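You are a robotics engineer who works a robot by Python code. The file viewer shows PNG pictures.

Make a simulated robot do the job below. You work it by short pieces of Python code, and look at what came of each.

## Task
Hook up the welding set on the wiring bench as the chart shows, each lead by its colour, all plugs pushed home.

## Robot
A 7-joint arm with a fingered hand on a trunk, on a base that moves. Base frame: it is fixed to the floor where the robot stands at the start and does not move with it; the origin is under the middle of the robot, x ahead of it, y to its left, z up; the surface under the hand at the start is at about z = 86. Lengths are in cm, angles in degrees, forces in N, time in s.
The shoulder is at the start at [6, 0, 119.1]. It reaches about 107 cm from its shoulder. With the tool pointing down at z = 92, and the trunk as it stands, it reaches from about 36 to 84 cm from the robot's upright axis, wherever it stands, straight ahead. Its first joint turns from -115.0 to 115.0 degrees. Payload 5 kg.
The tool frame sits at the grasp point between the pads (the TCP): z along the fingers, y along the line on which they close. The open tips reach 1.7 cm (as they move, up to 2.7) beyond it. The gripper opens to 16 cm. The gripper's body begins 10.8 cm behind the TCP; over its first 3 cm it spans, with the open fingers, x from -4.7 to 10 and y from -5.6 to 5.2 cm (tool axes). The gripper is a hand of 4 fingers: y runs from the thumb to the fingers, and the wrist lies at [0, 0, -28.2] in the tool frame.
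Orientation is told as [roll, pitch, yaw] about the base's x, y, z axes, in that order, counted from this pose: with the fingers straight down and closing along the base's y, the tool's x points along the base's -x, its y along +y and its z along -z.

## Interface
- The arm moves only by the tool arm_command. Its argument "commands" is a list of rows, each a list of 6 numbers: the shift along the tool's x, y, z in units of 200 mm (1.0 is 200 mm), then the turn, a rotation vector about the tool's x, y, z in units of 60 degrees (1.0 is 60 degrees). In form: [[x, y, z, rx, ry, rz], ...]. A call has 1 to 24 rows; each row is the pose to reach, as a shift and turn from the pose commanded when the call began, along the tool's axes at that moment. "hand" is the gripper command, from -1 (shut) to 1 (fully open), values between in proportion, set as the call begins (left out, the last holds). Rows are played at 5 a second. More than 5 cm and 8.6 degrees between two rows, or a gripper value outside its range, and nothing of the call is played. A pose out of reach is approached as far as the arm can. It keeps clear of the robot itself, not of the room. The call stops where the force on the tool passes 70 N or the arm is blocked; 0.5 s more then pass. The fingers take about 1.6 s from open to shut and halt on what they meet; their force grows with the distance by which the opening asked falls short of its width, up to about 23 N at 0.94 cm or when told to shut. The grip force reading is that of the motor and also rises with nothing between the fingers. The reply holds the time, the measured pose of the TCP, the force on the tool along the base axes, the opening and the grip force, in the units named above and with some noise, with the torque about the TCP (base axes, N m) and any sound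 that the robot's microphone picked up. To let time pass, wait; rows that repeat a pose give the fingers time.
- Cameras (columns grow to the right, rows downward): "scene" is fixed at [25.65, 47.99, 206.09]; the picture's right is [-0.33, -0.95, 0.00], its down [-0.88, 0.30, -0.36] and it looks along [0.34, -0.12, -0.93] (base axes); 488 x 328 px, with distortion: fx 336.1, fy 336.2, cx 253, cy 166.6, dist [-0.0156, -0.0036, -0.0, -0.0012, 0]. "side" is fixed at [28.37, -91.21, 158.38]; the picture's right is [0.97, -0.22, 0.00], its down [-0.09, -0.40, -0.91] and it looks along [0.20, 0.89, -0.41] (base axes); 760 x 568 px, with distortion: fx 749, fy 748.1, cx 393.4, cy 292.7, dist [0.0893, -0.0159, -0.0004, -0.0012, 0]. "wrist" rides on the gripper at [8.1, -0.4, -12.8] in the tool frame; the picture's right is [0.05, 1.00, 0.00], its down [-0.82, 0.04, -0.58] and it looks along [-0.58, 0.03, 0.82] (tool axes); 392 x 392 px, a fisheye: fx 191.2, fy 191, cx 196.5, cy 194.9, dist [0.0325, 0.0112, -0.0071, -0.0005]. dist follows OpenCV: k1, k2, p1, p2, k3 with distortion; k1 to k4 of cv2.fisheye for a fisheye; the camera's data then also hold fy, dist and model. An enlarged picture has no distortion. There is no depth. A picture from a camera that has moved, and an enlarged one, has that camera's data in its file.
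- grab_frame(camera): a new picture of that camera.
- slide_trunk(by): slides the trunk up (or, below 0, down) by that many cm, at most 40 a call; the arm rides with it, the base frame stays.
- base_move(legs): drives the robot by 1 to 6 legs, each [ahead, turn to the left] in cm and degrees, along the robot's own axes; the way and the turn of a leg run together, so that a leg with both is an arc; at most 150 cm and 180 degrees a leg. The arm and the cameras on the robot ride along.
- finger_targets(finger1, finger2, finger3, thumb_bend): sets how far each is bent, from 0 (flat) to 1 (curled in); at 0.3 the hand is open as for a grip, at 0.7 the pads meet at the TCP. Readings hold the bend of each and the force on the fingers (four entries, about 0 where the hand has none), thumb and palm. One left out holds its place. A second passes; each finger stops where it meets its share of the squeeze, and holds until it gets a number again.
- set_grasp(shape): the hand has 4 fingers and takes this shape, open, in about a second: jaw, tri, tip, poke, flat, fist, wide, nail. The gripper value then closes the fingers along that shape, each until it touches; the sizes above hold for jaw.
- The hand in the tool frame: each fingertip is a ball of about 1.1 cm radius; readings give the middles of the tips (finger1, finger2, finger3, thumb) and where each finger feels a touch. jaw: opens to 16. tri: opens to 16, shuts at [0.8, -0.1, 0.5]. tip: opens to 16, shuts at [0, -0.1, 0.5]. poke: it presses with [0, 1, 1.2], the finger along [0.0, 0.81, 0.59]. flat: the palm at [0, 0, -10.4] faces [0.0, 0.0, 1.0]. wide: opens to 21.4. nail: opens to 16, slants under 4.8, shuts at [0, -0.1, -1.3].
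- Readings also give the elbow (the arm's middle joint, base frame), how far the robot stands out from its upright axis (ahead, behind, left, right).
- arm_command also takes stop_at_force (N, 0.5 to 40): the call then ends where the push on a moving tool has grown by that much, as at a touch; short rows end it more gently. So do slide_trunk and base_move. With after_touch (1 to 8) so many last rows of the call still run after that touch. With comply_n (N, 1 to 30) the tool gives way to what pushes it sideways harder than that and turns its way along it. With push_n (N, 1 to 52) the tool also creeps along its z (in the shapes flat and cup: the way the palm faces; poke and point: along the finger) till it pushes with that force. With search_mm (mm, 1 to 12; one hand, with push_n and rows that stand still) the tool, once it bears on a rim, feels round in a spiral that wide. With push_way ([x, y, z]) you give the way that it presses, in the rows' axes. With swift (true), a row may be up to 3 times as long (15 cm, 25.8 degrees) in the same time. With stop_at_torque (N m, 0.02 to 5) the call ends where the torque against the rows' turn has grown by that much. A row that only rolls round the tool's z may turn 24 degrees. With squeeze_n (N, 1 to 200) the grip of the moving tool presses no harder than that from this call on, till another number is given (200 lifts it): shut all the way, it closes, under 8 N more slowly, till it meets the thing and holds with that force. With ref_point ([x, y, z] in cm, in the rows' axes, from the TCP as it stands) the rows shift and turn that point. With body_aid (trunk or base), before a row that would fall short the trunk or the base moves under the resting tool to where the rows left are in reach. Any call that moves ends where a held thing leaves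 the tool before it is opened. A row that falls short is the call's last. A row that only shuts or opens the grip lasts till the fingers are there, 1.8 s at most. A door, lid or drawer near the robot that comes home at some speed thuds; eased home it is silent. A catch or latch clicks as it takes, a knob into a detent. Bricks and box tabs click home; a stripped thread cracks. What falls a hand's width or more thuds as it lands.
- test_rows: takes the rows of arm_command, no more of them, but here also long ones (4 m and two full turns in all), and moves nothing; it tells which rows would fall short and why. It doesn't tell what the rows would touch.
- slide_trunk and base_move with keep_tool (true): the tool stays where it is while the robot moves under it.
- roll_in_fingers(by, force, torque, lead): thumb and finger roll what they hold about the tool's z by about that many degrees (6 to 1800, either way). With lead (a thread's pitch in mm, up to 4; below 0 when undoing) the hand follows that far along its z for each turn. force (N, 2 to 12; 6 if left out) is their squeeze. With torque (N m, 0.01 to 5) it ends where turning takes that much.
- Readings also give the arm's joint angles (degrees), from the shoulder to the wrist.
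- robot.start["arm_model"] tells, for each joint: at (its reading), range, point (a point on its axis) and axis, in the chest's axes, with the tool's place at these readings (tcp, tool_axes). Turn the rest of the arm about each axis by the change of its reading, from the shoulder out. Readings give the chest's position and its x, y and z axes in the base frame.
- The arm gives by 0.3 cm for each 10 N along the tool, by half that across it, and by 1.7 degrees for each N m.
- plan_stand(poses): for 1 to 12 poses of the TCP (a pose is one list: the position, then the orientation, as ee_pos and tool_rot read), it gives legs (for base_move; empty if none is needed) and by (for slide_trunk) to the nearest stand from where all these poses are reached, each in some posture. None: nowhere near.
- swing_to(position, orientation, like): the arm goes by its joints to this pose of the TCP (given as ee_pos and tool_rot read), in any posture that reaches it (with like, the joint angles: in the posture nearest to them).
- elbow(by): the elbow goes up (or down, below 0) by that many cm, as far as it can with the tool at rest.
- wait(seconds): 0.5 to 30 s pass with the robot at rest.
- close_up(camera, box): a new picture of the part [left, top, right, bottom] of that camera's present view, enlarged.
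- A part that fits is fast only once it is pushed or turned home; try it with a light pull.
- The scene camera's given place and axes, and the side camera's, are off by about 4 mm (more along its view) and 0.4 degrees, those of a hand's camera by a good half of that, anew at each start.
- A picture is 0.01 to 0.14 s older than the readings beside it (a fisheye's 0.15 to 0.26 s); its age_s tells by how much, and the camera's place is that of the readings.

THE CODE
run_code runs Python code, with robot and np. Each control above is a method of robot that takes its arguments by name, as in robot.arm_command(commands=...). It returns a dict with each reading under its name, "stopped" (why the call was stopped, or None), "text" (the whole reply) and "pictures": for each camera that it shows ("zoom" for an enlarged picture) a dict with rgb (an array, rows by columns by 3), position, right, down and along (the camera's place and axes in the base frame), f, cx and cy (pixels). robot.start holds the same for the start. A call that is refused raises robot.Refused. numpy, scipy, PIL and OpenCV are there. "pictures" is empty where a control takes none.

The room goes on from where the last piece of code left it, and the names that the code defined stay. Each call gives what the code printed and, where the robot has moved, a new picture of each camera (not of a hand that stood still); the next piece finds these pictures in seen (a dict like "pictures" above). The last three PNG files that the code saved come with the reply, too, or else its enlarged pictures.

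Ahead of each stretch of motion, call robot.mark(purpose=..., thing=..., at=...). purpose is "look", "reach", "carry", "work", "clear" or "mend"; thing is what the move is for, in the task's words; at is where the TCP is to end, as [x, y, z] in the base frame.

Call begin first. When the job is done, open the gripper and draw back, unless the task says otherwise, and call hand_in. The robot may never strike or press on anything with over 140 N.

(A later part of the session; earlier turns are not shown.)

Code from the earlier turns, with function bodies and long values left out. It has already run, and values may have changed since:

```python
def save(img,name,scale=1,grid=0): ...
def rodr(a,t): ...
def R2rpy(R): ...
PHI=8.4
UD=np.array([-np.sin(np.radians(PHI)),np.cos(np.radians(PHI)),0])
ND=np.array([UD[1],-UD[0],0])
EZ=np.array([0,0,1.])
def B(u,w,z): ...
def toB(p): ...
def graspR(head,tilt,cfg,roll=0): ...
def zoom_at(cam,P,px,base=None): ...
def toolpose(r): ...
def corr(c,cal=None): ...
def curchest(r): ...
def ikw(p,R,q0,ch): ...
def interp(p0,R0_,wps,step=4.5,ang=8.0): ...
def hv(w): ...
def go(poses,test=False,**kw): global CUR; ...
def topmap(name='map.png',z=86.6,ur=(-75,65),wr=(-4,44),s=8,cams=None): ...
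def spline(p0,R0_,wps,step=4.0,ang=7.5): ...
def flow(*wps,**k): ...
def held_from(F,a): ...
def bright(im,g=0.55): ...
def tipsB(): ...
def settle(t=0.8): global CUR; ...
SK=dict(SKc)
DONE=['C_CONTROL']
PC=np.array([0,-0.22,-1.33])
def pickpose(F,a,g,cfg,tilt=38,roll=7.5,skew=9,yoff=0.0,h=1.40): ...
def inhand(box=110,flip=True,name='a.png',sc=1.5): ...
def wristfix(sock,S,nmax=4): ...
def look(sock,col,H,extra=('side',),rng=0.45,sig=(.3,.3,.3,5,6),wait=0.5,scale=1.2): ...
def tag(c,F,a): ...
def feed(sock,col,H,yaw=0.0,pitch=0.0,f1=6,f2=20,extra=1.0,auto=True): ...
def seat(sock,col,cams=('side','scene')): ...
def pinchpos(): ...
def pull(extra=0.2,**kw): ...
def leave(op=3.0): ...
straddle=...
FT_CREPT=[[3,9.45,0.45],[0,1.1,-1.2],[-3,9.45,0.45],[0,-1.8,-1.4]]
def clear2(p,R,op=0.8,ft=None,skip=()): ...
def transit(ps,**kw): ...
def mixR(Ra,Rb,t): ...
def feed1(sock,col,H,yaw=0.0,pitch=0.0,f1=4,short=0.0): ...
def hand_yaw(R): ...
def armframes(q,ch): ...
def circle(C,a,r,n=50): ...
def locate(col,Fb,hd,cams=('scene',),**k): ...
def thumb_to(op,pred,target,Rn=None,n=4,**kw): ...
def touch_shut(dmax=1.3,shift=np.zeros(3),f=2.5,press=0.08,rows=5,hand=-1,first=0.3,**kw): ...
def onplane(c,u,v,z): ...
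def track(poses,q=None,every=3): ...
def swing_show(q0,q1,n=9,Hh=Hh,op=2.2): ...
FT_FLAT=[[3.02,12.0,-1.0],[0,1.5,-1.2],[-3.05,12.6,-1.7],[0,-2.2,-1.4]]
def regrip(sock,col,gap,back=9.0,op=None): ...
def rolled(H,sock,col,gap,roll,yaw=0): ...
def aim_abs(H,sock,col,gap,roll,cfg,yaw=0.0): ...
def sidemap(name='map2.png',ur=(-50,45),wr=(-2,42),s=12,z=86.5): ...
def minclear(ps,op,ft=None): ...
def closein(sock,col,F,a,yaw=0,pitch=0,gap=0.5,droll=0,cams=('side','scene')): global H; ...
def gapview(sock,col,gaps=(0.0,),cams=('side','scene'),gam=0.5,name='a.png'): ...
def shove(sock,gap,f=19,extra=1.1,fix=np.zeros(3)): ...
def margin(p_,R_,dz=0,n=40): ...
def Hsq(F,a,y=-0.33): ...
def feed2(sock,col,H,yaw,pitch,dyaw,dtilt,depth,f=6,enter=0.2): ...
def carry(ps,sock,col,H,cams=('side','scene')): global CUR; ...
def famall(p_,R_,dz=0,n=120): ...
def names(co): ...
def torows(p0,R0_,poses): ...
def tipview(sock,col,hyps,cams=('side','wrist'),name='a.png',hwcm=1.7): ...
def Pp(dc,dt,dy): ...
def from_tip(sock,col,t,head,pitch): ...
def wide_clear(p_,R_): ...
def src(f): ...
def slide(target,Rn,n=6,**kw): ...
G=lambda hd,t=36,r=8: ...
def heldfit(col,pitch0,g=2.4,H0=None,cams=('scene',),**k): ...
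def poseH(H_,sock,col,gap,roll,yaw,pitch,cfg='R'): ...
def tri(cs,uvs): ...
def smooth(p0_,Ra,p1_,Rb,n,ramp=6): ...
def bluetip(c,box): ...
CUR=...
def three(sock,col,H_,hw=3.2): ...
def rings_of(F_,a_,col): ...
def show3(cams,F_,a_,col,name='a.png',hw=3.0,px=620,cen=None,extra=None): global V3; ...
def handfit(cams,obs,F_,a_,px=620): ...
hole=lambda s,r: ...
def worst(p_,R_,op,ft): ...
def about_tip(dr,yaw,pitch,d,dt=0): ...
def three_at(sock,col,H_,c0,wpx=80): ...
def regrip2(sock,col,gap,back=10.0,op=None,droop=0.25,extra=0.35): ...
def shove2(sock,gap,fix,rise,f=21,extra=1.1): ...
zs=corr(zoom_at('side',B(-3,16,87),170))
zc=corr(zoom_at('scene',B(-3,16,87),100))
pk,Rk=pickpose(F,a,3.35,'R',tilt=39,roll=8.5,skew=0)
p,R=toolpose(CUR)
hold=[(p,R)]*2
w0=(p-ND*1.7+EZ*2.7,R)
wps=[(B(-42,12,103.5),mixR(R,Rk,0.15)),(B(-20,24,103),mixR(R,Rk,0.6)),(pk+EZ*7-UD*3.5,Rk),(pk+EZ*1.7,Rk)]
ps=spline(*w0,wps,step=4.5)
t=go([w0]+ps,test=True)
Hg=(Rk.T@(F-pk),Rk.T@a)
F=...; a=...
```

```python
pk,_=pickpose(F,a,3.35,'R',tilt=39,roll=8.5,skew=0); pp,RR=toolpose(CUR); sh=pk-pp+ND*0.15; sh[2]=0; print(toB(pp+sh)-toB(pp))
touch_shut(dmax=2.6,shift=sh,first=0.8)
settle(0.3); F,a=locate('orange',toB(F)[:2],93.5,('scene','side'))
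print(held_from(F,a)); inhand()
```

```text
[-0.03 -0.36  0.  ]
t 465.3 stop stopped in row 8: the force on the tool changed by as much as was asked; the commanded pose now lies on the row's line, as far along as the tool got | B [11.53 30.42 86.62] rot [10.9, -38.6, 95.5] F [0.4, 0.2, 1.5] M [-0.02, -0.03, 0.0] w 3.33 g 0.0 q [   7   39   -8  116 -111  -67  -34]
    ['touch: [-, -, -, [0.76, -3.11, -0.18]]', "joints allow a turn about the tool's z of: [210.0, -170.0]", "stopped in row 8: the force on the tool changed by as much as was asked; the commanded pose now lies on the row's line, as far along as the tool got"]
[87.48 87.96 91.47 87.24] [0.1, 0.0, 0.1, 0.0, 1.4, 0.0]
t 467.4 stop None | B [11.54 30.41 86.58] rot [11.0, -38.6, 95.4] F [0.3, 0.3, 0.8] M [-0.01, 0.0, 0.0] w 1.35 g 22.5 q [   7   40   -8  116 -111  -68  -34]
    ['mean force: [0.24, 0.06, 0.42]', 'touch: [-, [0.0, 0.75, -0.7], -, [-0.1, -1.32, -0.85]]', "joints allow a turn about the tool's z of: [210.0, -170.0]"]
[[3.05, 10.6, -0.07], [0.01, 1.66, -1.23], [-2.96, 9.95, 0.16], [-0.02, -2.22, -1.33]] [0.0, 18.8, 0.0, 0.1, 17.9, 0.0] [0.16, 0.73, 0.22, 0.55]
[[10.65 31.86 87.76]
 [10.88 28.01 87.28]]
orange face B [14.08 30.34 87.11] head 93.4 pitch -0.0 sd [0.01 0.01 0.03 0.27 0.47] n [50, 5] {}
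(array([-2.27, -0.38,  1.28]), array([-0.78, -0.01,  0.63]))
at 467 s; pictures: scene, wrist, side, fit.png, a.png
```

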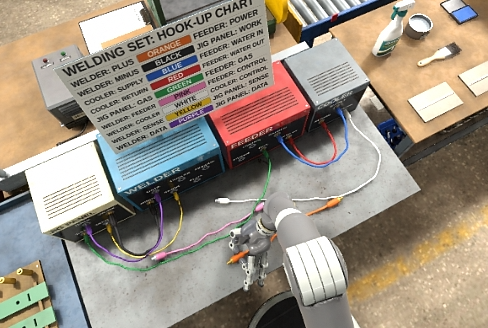

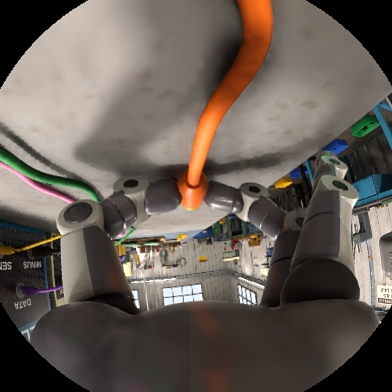

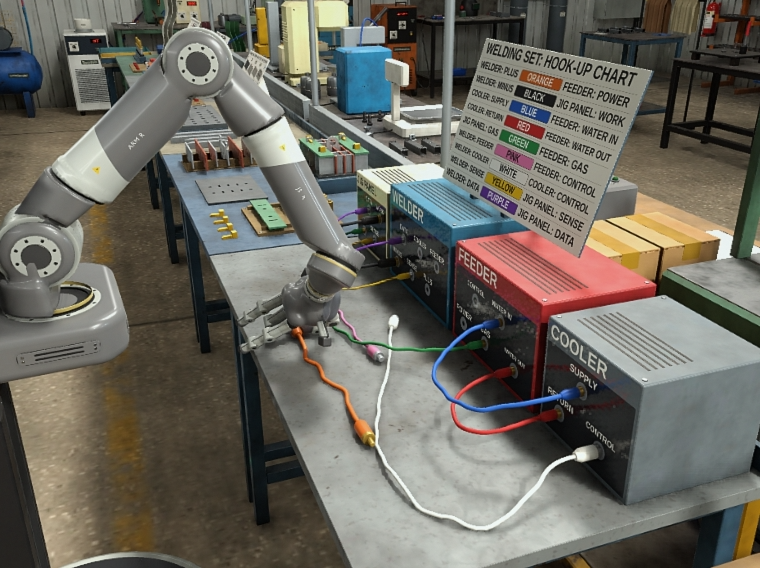

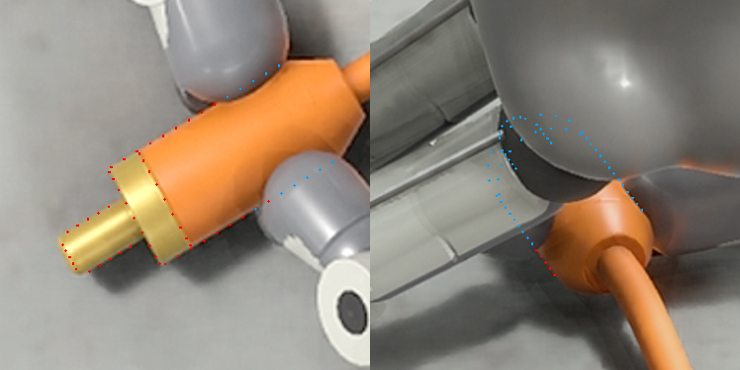

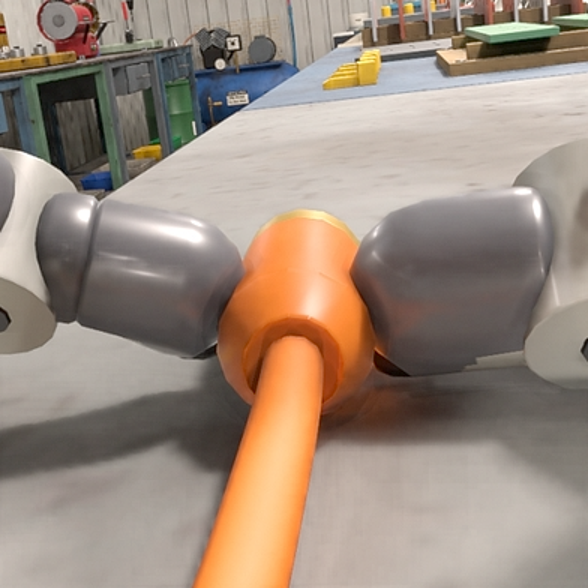

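```python
H=Hsq(F,a,y=-0.33); pp,RR=toolpose(CUR); G=lambda hd,t=39,r=9: graspR(PHI+hd,t,'R',r)
pi_,Ri_=aim_abs(H,'W_PLUS','orange',2.0,10,'R',1.5)
wps=[(B(14,30.3,89),G(92)),(B(24.5,29,90.5),G(84)),(B(27,25.5,92),G(66)),(B(21,19.5,93),G(38)),(B(13.8,13.5,92.3),G(9,39,10)),(pi_,Ri_)]
ps=flow(*wps,step=3.2,ang=7); print(len(ps)); track(ps,every=4); t=go(ps+[(pi_+ND*3.6,Ri_)],test=True); print(t[:150]); print(minclear(ps[2:],1.4,FT_CREPT),clear2(pi_+ND*3.5,Ri_,1.4,FT_FLAT))
if t.startswith('every'): F,a=carry(ps,'W_PLUS','orange',H)
```

```text
18
0 [13.72 30.33 88.89] [   5   36   -7  118 -110  -67  -30] 0.0
4 [25.2  28.58 90.78] [  -4   32   -1  122 -101  -53  -23] 0.0
8 [25.09 22.77 92.63] [ -5  27   0 126 -83 -37 -22] 0.0
12 [17.5  17.18 92.85] [ -4  26  -2 128 -59 -26 -30] 0.0
16 [12.97  8.7  91.32] [-11  33  -8 118 -37 -17 -35] 0.0
17 [12.84  5.64 90.62] [-10  36  -8 113 -36 -14 -34] 0.0
every row is in reach
fingertips at the last pose, as now bent (base frame): [[63.3, 65.0, 90.8], [66.5, 55.9, 91.9], [68.3, 64.5, 94.1], [67.0, 52.2,
{'table': 2.05, 'panel': 2.58, 'plug': (1.2, 'W_SENSE'), 'cord': (-0.5, 'W_SENSE')} {'table': 3.88, 'panel': 0.47, 'plug': (0.8, 'W_DATA'), 'cord': (1.0, 'W_SENSE')}
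t 471.6 stop None | B [12.84  5.6  90.61] rot [13.1, -38.5, 1.5] F [0.8, 0.7, -0.9] M [0.08, -0.01, 0.03] w 1.16 g 22.7 q [-10  36  -8 113 -36 -14 -34]
    ['touch: [-, [-0.02, 0.79, -0.55], -, [-0.11, -1.28, -0.81]]', "joints allow a turn about the tool's z of: [340.0, -240.0]"]
[[3.05, 9.62, 0.41], [-0.02, 1.53, -1.23], [-3.04, 9.5, 0.34], [-0.02, -2.22, -1.33]] [0.0, 19.4, 0.1, 0.0, 19.2, 0.0]
[[2.94, 12.45, -1.36], [0.02, 1.48, -1.12], [-3.04, 12.1, -1.18], [0.0, -2.23, -1.28]] [0.1, 20.5, 0.0, 0.1, 20.4, 0.0]
rings [('W_PLUS', 26), ('W_FEEDER', 52), ('W_COOLER', 50), ('F_POWER', 56)] fix [ 0.21  0.14  0.04  0.01 -0.03 -0.01] rms 0.011
orange face B [12.63  3.04 91.  ] head 0.9 pitch 1.9 sd [0.01 0.01 0.01 0.13 0.13] n [34, 46, 49] {}
tip - socket (u,w,z) [0.12 1.98 0.05]
at 473 s; pictures: scene, wrist, side, fit.png
```

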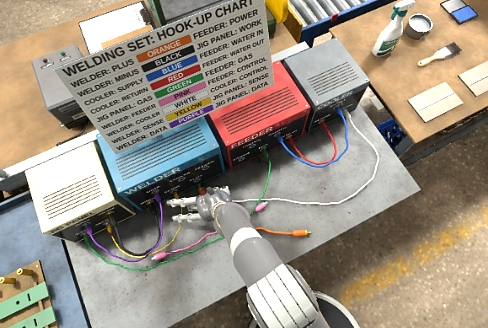

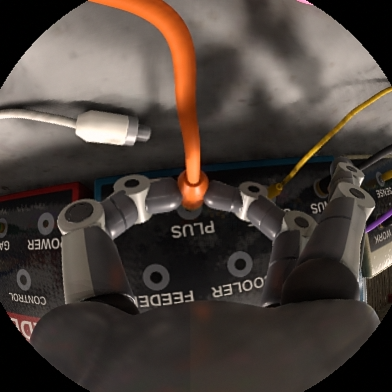

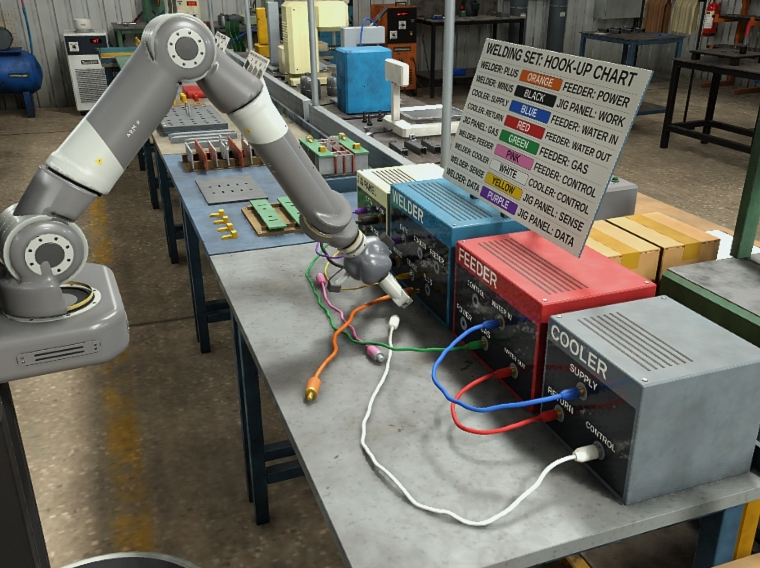

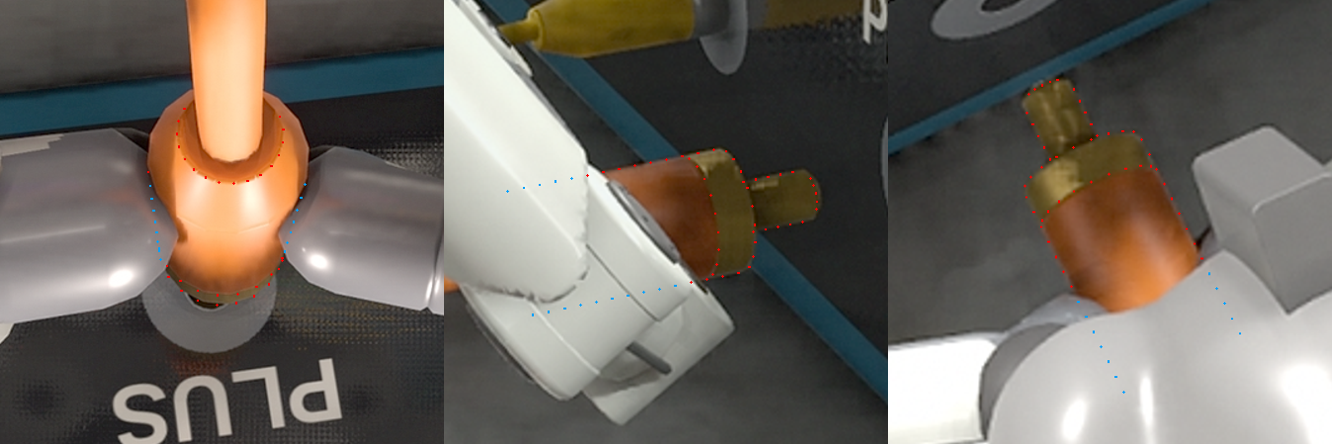

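```python
F,a=closein('W_PLUS','orange',F,a,yaw=0.8,pitch=0.5,gap=0.5)
```

```text
H (array([-2.28, -0.12,  1.12]), array([-0.8 , -0.01,  0.6 ])) at the catch {'table': 3.76, 'panel': 0.38, 'plug': (1.7, 'W_DATA'), 'cord': (1.5, 'W_SENSE')} 1.1
t 473.8 stop None | B [12.57  3.99 90.68] rot [13.0, -37.1, 1.2] F [-0.5, -0.2, -0.7] M [-0.02, -0.01, 0.04] w 13.46 g 20.4 q [ -4  37  -1 109 -42  -9 -32]
    ['touch: [-, [-0.03, 0.79, -0.65], -, [-0.22, -1.26, -0.65]]', "joints allow a turn about the tool's z of: [340.0, -240.0]"]
rings [('W_PLUS', 29), ('W_FEEDER', 51), ('W_COOLER', 47), ('F_POWER', 55)] fix [ 0.12  0.1  -0.02 -0.01 -0.04 -0.21] rms 0.01
orange face B [12.41  1.5  90.98] head -2.0 pitch 2.0 sd [0.01 0.01 0.01 0.15 0.19] n [35, 45, 47] {}
tip - socket (u,w,z) [-0.17  0.44  0.03]
at 474 s; pictures: scene, wrist, side, fit.png
```

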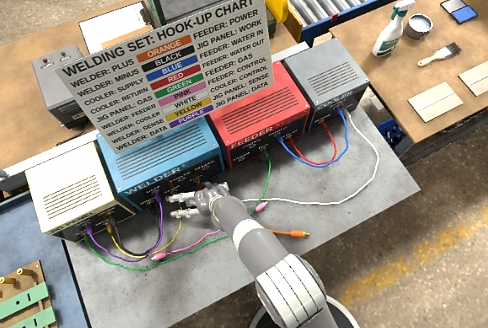

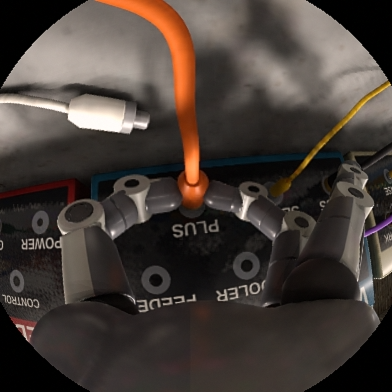

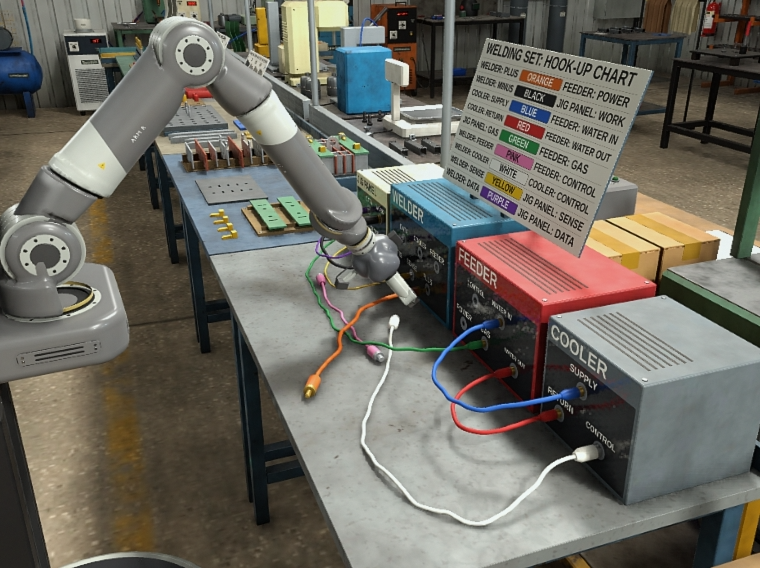

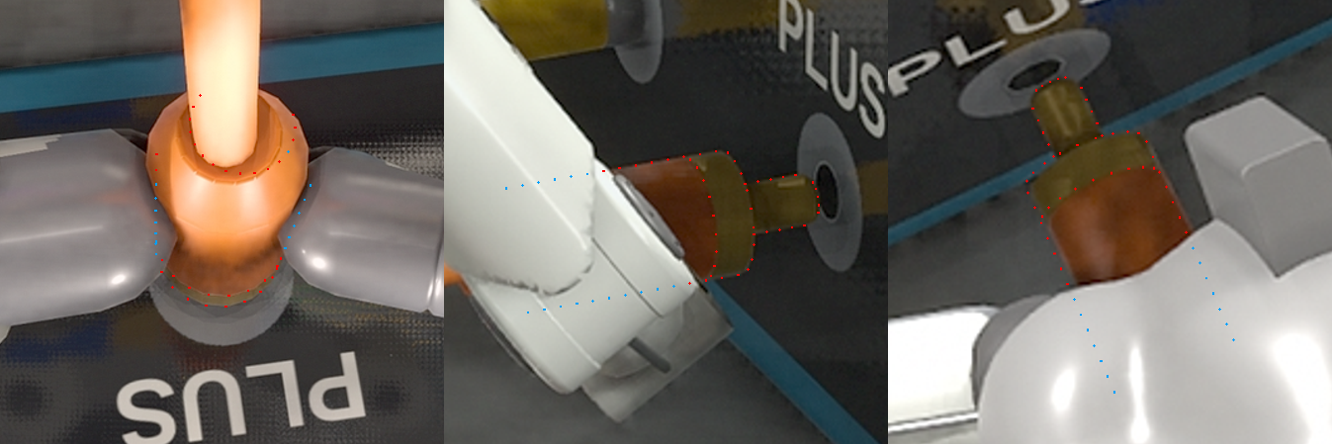

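```python
pp,RR=toolpose(CUR); a=RR@H[1]; F=SK['W_PLUS']+UD*(-0.13)-ND*0.44+EZ*0.0-a*1.5; H=held_from(F,a); print(H,a@UD,a[2])
robot.mark(purpose='work',thing='orange plug into W_PLUS',at=(pp+ND*1.95).tolist())
heard,left=feed('W_PLUS','orange',H,yaw=1.0,pitch=0.3,f1=6,f2=18,extra=1.0)
gapview('W_PLUS','orange',(0.0,0.5))
```

```text
(array([-2.32, -0.26,  1.15]), array([-0.8 , -0.01,  0.6 ])) 0.009886164528540116 0.007430182188327134
t 476.1 stop stopped in row 9: the force on the tool changed by as much as was asked; the commanded pose now lies on the row's line, as far along as the tool got | B [12.69  2.9  90.71] rot [12.5, -36.9, 2.1] F [2.7, -0.3, -0.1] M [0.0, -0.03, 0.01] w 13.45 g 19.2 q [ -2  38   2 107 -45  -6 -33]
    ['touch: [-, [0.01, 0.83, -0.61], -, [-0.06, -1.25, -0.75]]', "joints allow a turn about the tool's z of: [340.0, -250.0]", "stopped in row 9: the force on the tool changed by as much as was asked; the commanded pose now lies on the row's line, as far along as the tool got"]
left to home 0.79 [0.1, 19.2, 0.1, 0.0, 19.7, 0.0]
t 478.5 stop None | B [12.65  1.91 90.67] rot [12.4, -36.7, 2.0] F [-15.8, -2.9, -0.2] M [0.02, -0.05, -0.13] w 13.44 g 24.4 q [  1  40   5 104 -47  -4 -33]
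    ['touch: [-, [0.11, 0.87, -0.58], -, [-0.27, -1.35, -0.63]]', "joints allow a turn about the tool's z of: [340.0, -250.0]", 'heard: snap']
left to home -0.2 snap True [0.0, 24.1, 0.1, 0.0, 25.1, 0.0] [[2.96, 12.41, -1.5], [0.02, 1.48, -1.12], [-3.02, 12.21, -1.31], [0.05, -2.07, -1.34]]
at 479 s; pictures: scene, wrist, side, a.png
```

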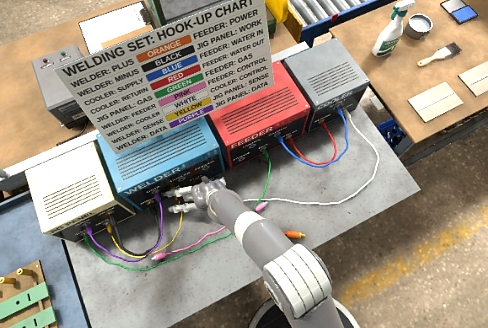

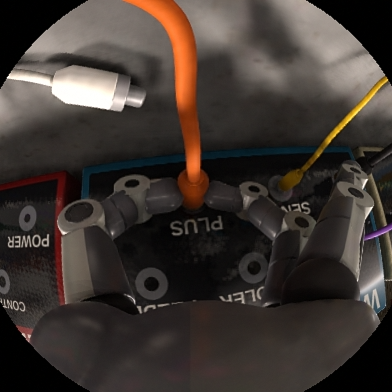

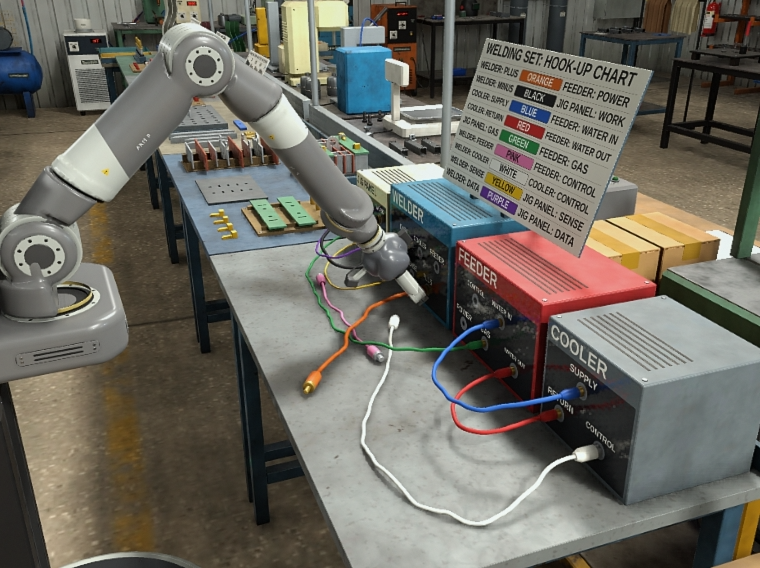

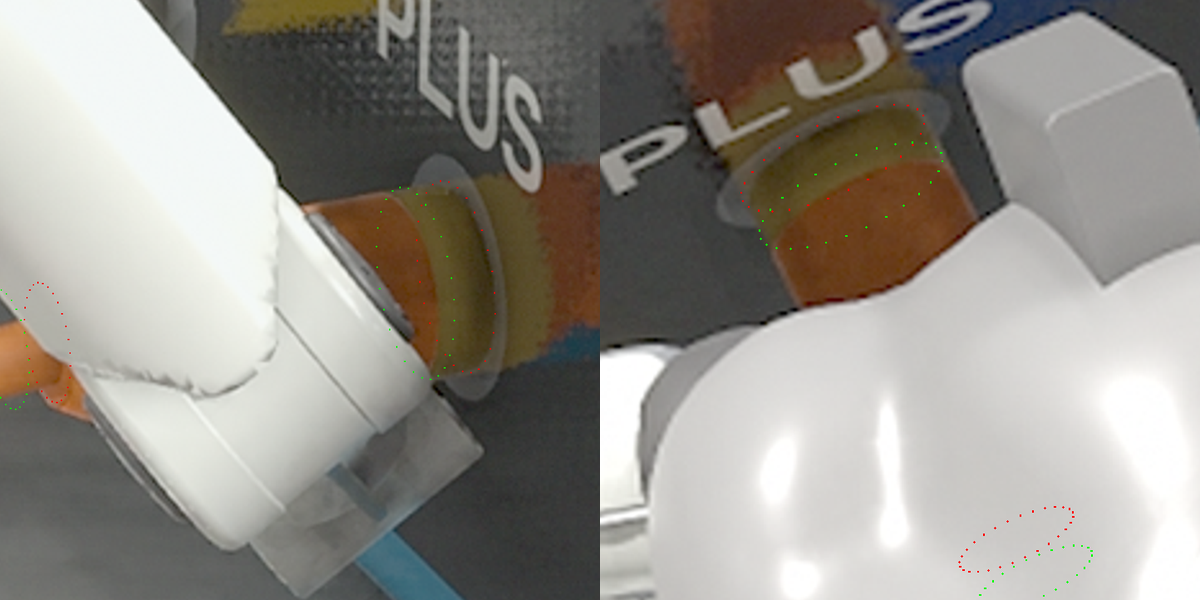

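```python
robot.mark(purpose='work',thing='orange plug (light pull to check)',at=(toolpose(CUR)[0]-ND*0.9).tolist()); pull(0.3)
gapview('W_PLUS','orange',(0.0,),name='b.png')
sidemap('map2.png',ur=(-40,30),s=15)
F,a=locate('white',(8.6,8.7),62,('side','wrist'))
```

```text
t 479.6 stop None | B [12.63  2.06 90.7 ] rot [12.5, -37.0, 2.0] F [4.1, -0.5, 0.8] M [0.0, 0.03, -0.03] w 13.44 g 19.8 q [  0  39   4 105 -46  -5 -33]
    ['mean force: [4.33, 0.1, -0.18]', 'touch: [-, [0.11, 0.82, -0.75], -, [-0.07, -1.28, -0.71]]', "joints allow a turn about the tool's z of: [340.0, -250.0]"]
pull: went [-0.02  0.15  0.03] [0.0, 19.0, 0.1, 0.0, 20.2, 0.0] [0.01, 0.72, 0.05, 0.56]
Traceback (most recent call last):
  File "code253", line 5, in <module>
    F,a=locate('white',(8.6,8.7),62,('side','wrist'))
        ~~~~~~^^^^^^^^^^^^^^^^^^^^^^^^^^^^^^^^^^^^^^^
  File "code81", line 6, in locate
    cw=CUR['pictures']['wrist']; d=np.linalg.norm(F0-cw['position']); cs.append(corr(wz(F0-a0*1.8,max(66,8.5/d*191))))
       ~~~~~~~~~~~~~~~^^^^^^^^^
KeyError: 'wrist'
at 480 s; pictures: scene, wrist, side, b.png, map2.png
```

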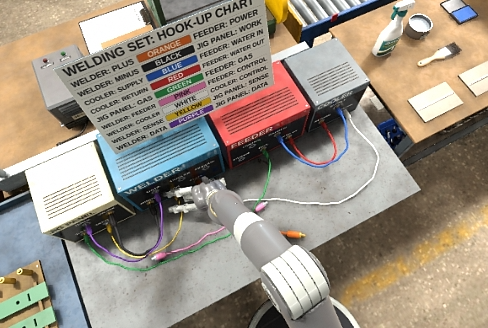

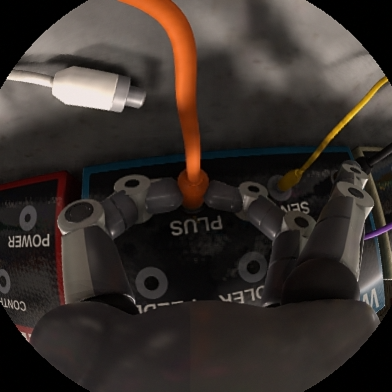

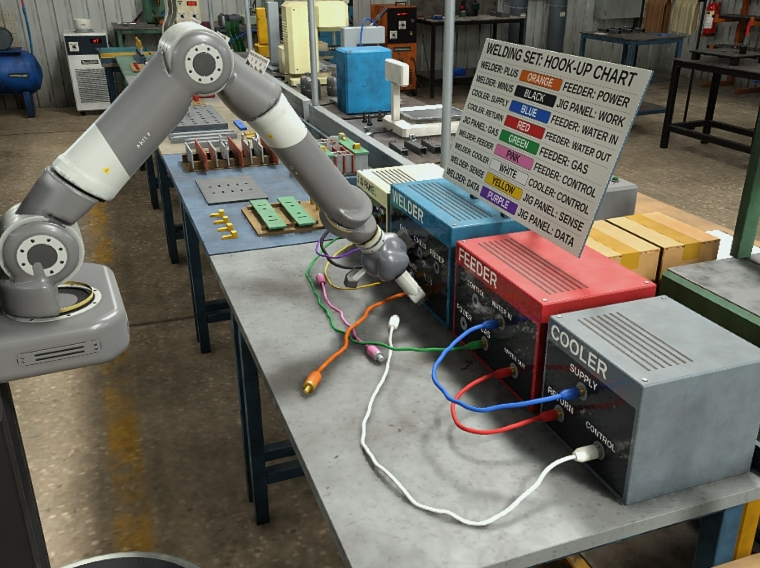

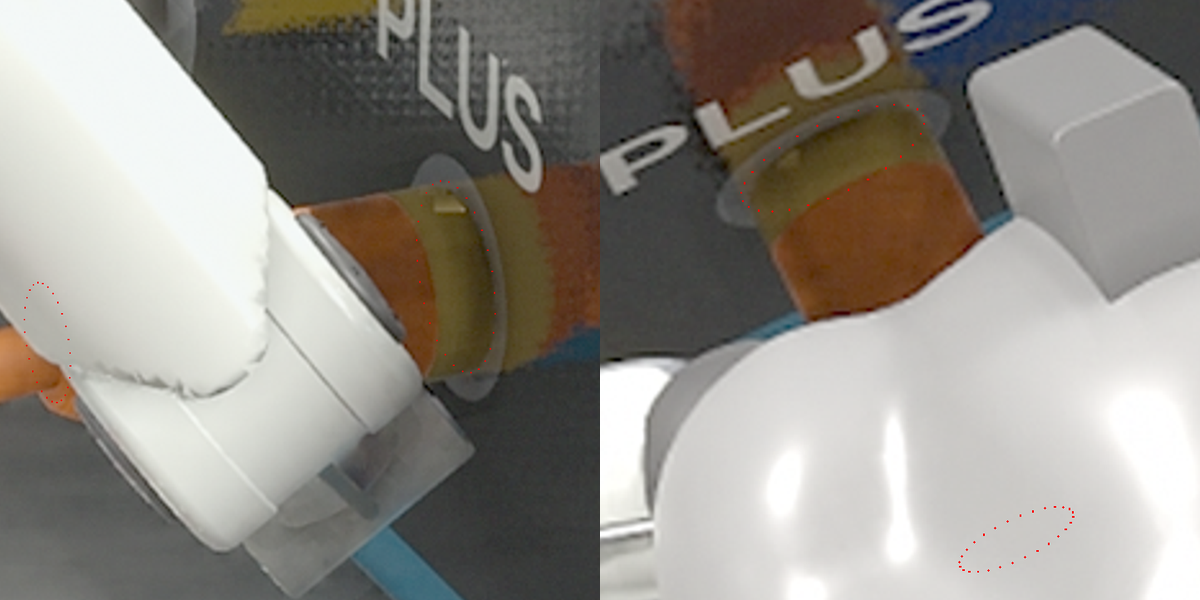

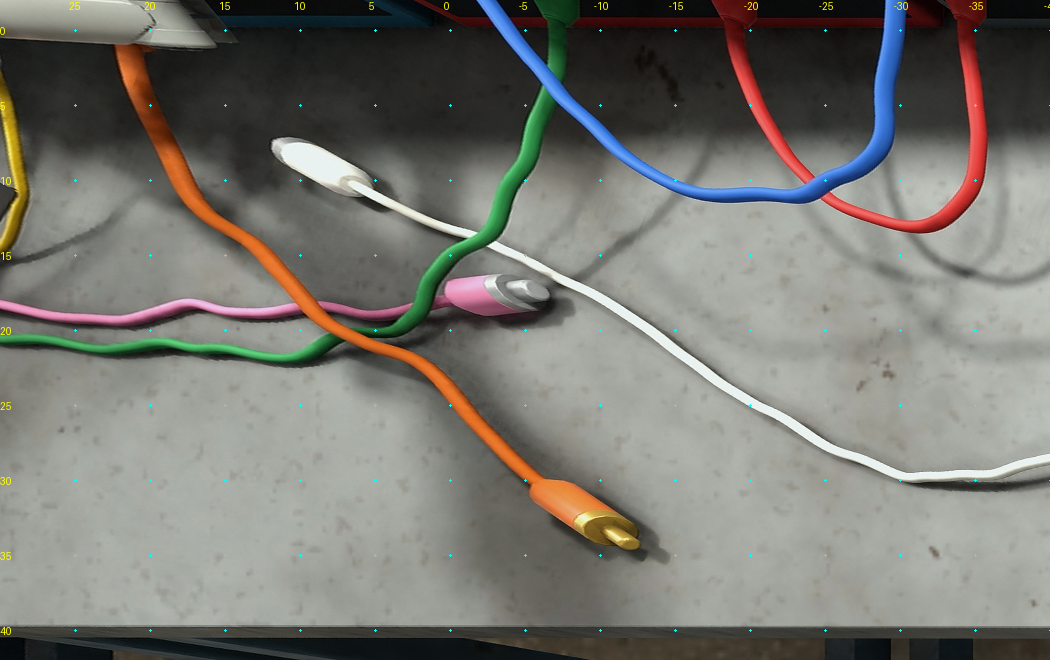

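```python
DONE.append('W_PLUS'); settle(0.05)
F,a=locate('white',(8.6,8.7),62,('side','wrist'))
pk,Rk=pickpose(F,a,2.8,'R',tilt=37,roll=9.5,skew=0); print(toB(pk),R2rpy(Rk),clear2(pk,Rk,3.2))
for nm,v in (('cam',[8.8,-0.4,-13.6]),('f1',[3,12.4,-1.4]),('f3',[-3,12.4,-1.4]),('f2k',[0,4.9,-2]),('tk',[0,-7.5,-5.9])): print(nm,toB(pk+Rk@np.array(v)).round(1))
p,R=toolpose(CUR); hold=[(p,R)]*2; w0=(p-ND*2.0+EZ*2.7,R)
wps=[(B(10.3,8.5,95),mixR(R,Rk,0.45)),(pk+EZ*5.2,mixR(R,Rk,0.95)),(pk+EZ*1.7,Rk)]
ps=spline(*w0,wps,step=3); print(len(ps)); q=track([w0]+ps); t=go([w0]+ps,test=True); print(t[:150]); 
for x in [w0]+ps: print(clear2(*x,3.3))
Hg=(Rk.T@(F-pk),Rk.T@a); print(Hg)
for roll in (12,16,20,26,48):
    pi_,Ri_=aim_abs(Hg,'W_COOLER','white',-1.0,roll,'R',2); print(roll,clear2(pi_,Ri_,1.4,FT_FLAT),clear2(pi_-ND*2.5,Ri_,1.4,FT_CREPT))
```

```text
white face B [ 8.76  8.76 87.1 ] head 60.9 pitch 0.8 sd [0.01 0.01 0.01 0.27 0.39] n [57, 61] {}
[ 7.2  10.08 86.73] [ 11.83 -36.41  62.2 ] {'table': -0.08, 'panel': 3.64, 'plug': (7.2, 'W_PLUS'), 'cord': (4.9, 'W_PLUS')}
cam [-6.7 16.3 92.2]
f1 [10.4 22.4 88.1]
f3 [14.3 19.6 91.7]
f2k [ 8.4 14.7 89.1]
tk [ 0.1  4.7 90.1]
9
0 [12.73  3.95 93.35] [  1  35   6 109 -47  -3 -33] 0.01
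3 [10.78  7.98 94.95] [ 51  49  59 112 -69  17 -66] 0.0
6 [ 8.15  9.7  93.94] [  63   69   75  104  -64   42 -116] 0.01
9 [ 7.2  10.08 88.43] [  60   80   75   94  -64   55 -145] 0.0
every row is in reach
fingertips at the last pose, as now bent (base frame): [[47.0, 49.3, 90.0], [58.3, 47.8, 89.6], [49.6, 53.6, 93.3], [61.6, 46.4,
{'table': 6.47, 'panel': 1.93, 'plug': (0.3, 'W_DATA'), 'cord': (0.9, 'W_DATA')}
{'table': 7.31, 'panel': 4.89, 'plug': (2.4, 'W_DATA'), 'cord': (1.6, 'W_DATA')}
{'table': 7.84, 'panel': 5.54, 'plug': (4.3, 'W_PLUS'), 'cord': (2.8, 'W_DATA')}
{'table': 8.1, 'panel': 5.89, 'plug': (5.2, 'W_PLUS'), 'cord': (4.2, 'W_PLUS')}
{'table': 8.14, 'panel': 5.89, 'plug': (5.8, 'W_PLUS'), 'cord': (4.6, 'W_PLUS')}
{'table': 7.81, 'panel': 5.78, 'plug': (6.2, 'W_PLUS'), 'cord': (4.9, 'W_PLUS')}
{'table': 7.11, 'panel': 5.42, 'plug': (6.6, 'W_PLUS'), 'cord': (5.2, 'W_PLUS')}
{'table': 6.1, 'panel': 4.69, 'plug': (6.7, 'W_PLUS'), 'cord': (5.1, 'W_PLUS')}
{'table': 4.52, 'panel': 3.9, 'plug': (6.3, 'W_PLUS'), 'cord': (4.7, 'W_PLUS')}
{'table': 1.62, 'panel': 3.62, 'plug': (6.6, 'W_PLUS'), 'cord': (4.4, 'W_PLUS')}
(array([-1.85, -0.33,  0.86]), array([-0.81,  0.  ,  0.59]))
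12 {'table': 10.83, 'panel': -0.18, 'plug': (1.9, 'W_DATA'), 'cord': (1.1, 'W_DATA')} {'table': 10.44, 'panel': 1.0, 'plug': (1.1, 'W_DATA'), 'cord': (-1.0, 'W_DATA')}
16 {'table': 10.53, 'panel': -0.2, 'plug': (2.1, 'W_DATA'), 'cord': (1.7, 'W_DATA')} {'table': 10.53, 'panel': 0.99, 'plug': (1.8, 'W_DATA'), 'cord': (-0.7, 'W_DATA')}
20 {'table': 10.23, 'panel': -0.21, 'plug': (2.5, 'W_DATA'), 'cord': (2.3, 'W_DATA')} {'table': 10.23, 'panel': 0.98, 'plug': (2.2, 'W_DATA'), 'cord': (-0.1, 'W_DATA')}
26 {'table': 9.78, 'panel': -0.24, 'plug': (3.3, 'W_DATA'), 'cord': (3.2, 'W_DATA')} {'table': 9.78, 'panel': 0.97, 'plug': (2.5, 'W_DATA'), 'cord': (0.9, 'W_DATA')}
48 {'table': 8.28, 'panel': 1.35, 'plug': (2.3, 'W_PLUS'), 'cord': (3.3, 'W_PLUS')} {'table': 8.28, 'panel': 0.88, 'plug': (2.5, 'W_PLUS'), 'cord': (3.0, 'W_PLUS')}
at 480 s; pictures: scene, wrist, side, fit.png
```

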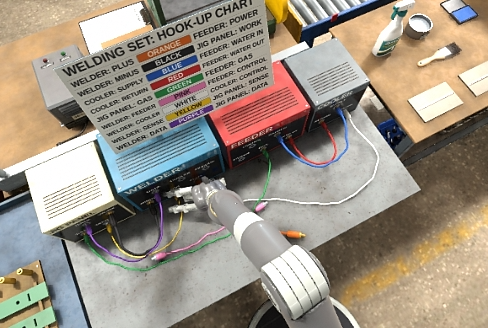

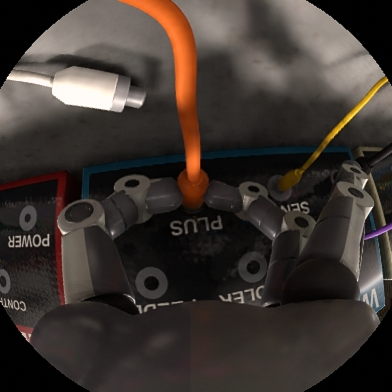

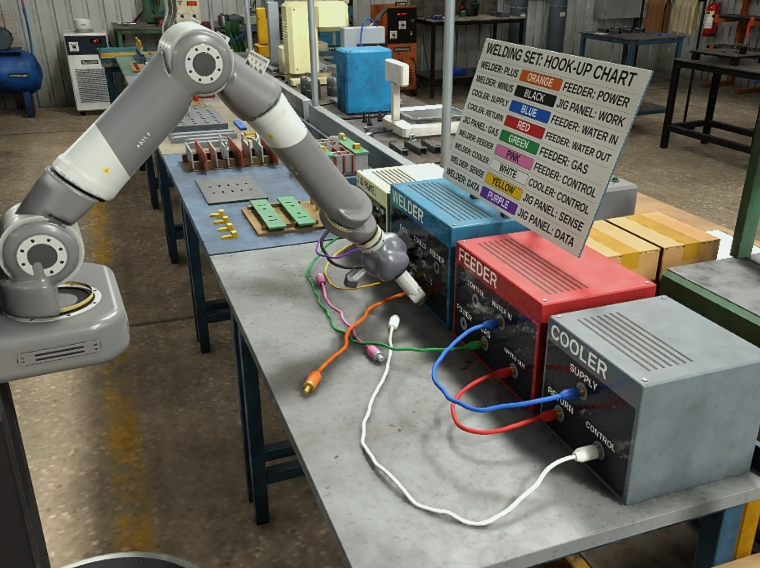

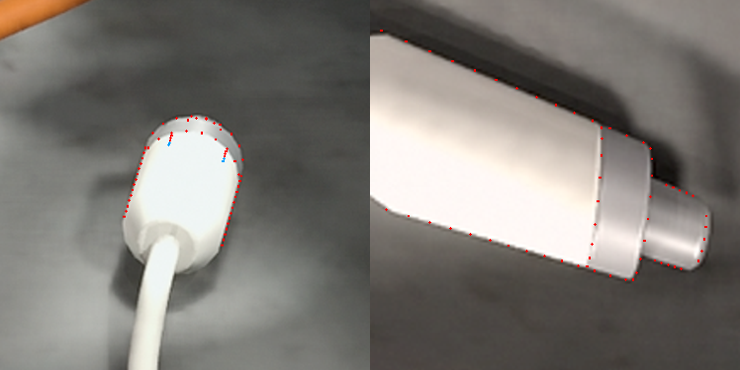

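```python
def tr(poses,q=None):
    q=np.array(CUR['joint angles'] if q is None else q,float); c_=curchest(CUR); Q=[q]
    for p_,R_ in poses: q,e=ikw(p_,R_,q,c_); Q.append(q)
    return np.array(Q)
print(CUR['joint angles'])
for nm,ax_ in (('tilt',-UD),('roll',ND),('yaw',EZ)):
    for s in (8,-8):
        Q=tr(interp(p,R,[(p-ND*2+EZ*1.5,rodr(ax_,np.radians(s))@R,0.5)],ang=1.5)); print(nm,s,Q[-1].round(),(rodr(ax_,np.radians(s))@R)[:,2]@np.array([UD,ND,EZ]).T)
```

```text
[-0.3, 39.3, 3.6, 105.2, -46.3, -4.9, -32.8]
tilt 8 [-19.  38. -17. 114. -25. -24. -37.] [ 0.15  0.71 -0.69]
tilt -8 [ 19.  41.  29. 103. -52.  16. -46.] [ 0.15  0.49 -0.86]
roll 8 [ 13.  38.  16. 109. -50.  -9. -30.] [ 0.26  0.61 -0.75]
roll -8 [-15.  36. -10. 108. -43.  -2. -34.] [ 0.04  0.61 -0.79]
yaw 8 [ 16.  38.  21. 108. -58.  -2. -37.] [ 0.23  0.58 -0.78]
yaw -8 [-15.  36. -10. 109. -36.  -5. -29.] [ 0.07  0.62 -0.78]
at 480 s; pictures: none, as the robot has not moved
```

```python
G=lambda hd,t=39,r=9: graspR(PHI+hd,t,'R',r)
c0=p+R@PC; Rw=rodr(-UD,np.radians(6))@R; w0=(c0-ND*2.6+EZ*2.3-UD*0.3-Rw@PC,Rw)
ps0=interp(p,R,[(*w0,1.3)],ang=3)
wps=[(B(10.3,8.5,94.6),G(24,47,9)),(pk+EZ*5.2,G(54,41,9.5)),(pk+EZ*1.7,Rk)]
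ps=spline(*w0,wps,step=3); Q=tr(ps0+ps); print(Q.round().astype(int)); t=go(ps0+ps,test=True); print(t[:100])
for x in ps0+ps[:3]: print(clear2(*x,3.3,skip=('W_PLUS',)))
```

```text
[[   0   39    4  105  -46   -5  -33]
 [  -6   38   -4  108  -42  -11  -32]
 [ -11   36  -10  111  -36  -15  -33]
 [ -15   35  -14  114  -31  -20  -35]
 [  -8   33  -10  117  -40  -24  -34]
 [  -2   32   -7  119  -49  -30  -32]
 [   2   32   -5  119  -58  -35  -29]
 [   6   33   -4  116  -71  -39  -22]
 [   8   34   -5  113  -81  -44  -16]
 [  10   37   -6  109  -89  -50  -12]
 [  10   39   -7  104  -95  -56   -9]
 [  10   43   -7   99 -100  -61   -6]
 [   9   47   -8   94 -104  -63   -6]]
every row is in reach
fingertips at the last pose, as now bent (base frame): [[47.0, 49.3, 90.0], [5
{'table': 4.53, 'panel': 0.94, 'plug': (0.9, 'W_DATA'), 'cord': (1.8, 'W_DATA')}
{'table': 5.29, 'panel': 1.94, 'plug': (0.6, 'W_DATA'), 'cord': (1.2, 'W_DATA')}
{'table': 6.06, 'panel': 2.95, 'plug': (0.8, 'W_DATA'), 'cord': (1.1, 'W_DATA')}
{'table': 6.87, 'panel': 5.55, 'plug': (3.4, 'W_DATA'), 'cord': (2.0, 'W_DATA')}
{'table': 7.41, 'panel': 6.27, 'plug': (6.4, 'W_DATA'), 'cord': (3.4, 'W_DATA')}
{'table': 7.63, 'panel': 6.53, 'plug': (8.9, 'W_DATA'), 'cord': (5.5, 'W_DATA')}
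at 480 s; pictures: scene, wrist, side
```

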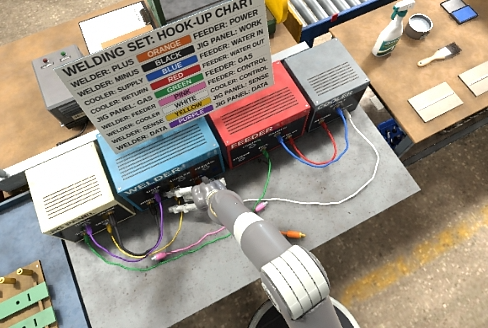

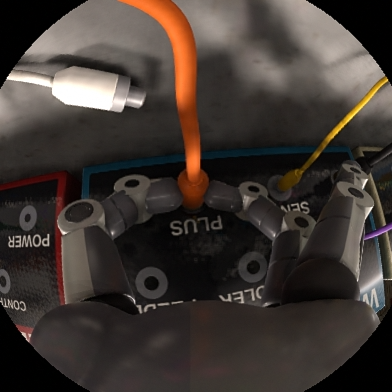

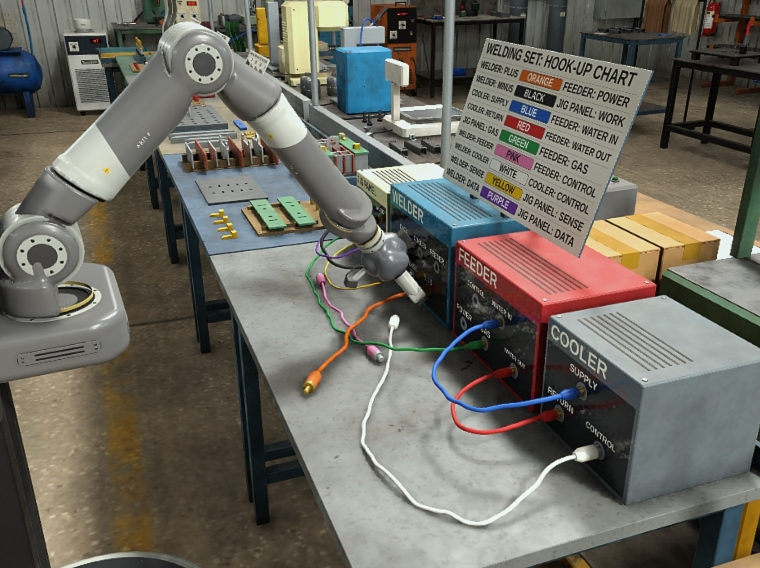

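```python
robot.mark(purpose='clear',thing='orange plug',at=w0[0].tolist())
go(hold+ps0,hand=hv(3.25))
if not CUR['stopped'] and CUR['joint angles'][5]<-8:
    robot.mark(purpose='reach',thing='white plug',at=pk.tolist())
    transit(flow(*wps,step=3)); print(tipsB().round(2))
    settle(0.3); F,a=locate('white',toB(F)[:2],61,('scene','side')); straddle(F,a,'white')
    zc=corr(zoom_at('side',B(4,14,89),170)); save(bright(zc['rgb'],0.75),'b.png')
```

```text
t 481.9 stop None | B [12.27  4.69 93.13] rot [13.5, -43.0, 1.1] F [-0.1, -0.3, 0.2] M [-0.03, -0.01, 0.0] w 3.25 g 0.1 q [-15  35 -14 115 -30 -19 -36]
    ["joints allow a turn about the tool's z of: [340.0, -240.0]"]
t 484.2 stop None | B [ 7.31 10.28 88.46] rot [11.8, -36.2, 62.4] F [-0.8, -0.4, -0.2] M [0.02, -0.04, -0.04] w 3.28 g 0.0 q [   8   47  -10   94 -102  -64   -6]
    ["joints allow a turn about the tool's z of: [170.0, -170.0]"]
[[10.45 22.65 89.86]
 [ 7.79 12.78 89.89]
 [14.36 19.89 93.5 ]
 [ 5.09  8.01 89.11]]
white face B [ 8.82  8.75 87.11] head 61.2 pitch 2.3 sd [0.01 0.01 0.01 0.3  0.53] n [58, 34] {}
at 484 s; pictures: scene, wrist, side, fit.png, a.png, b.png
```

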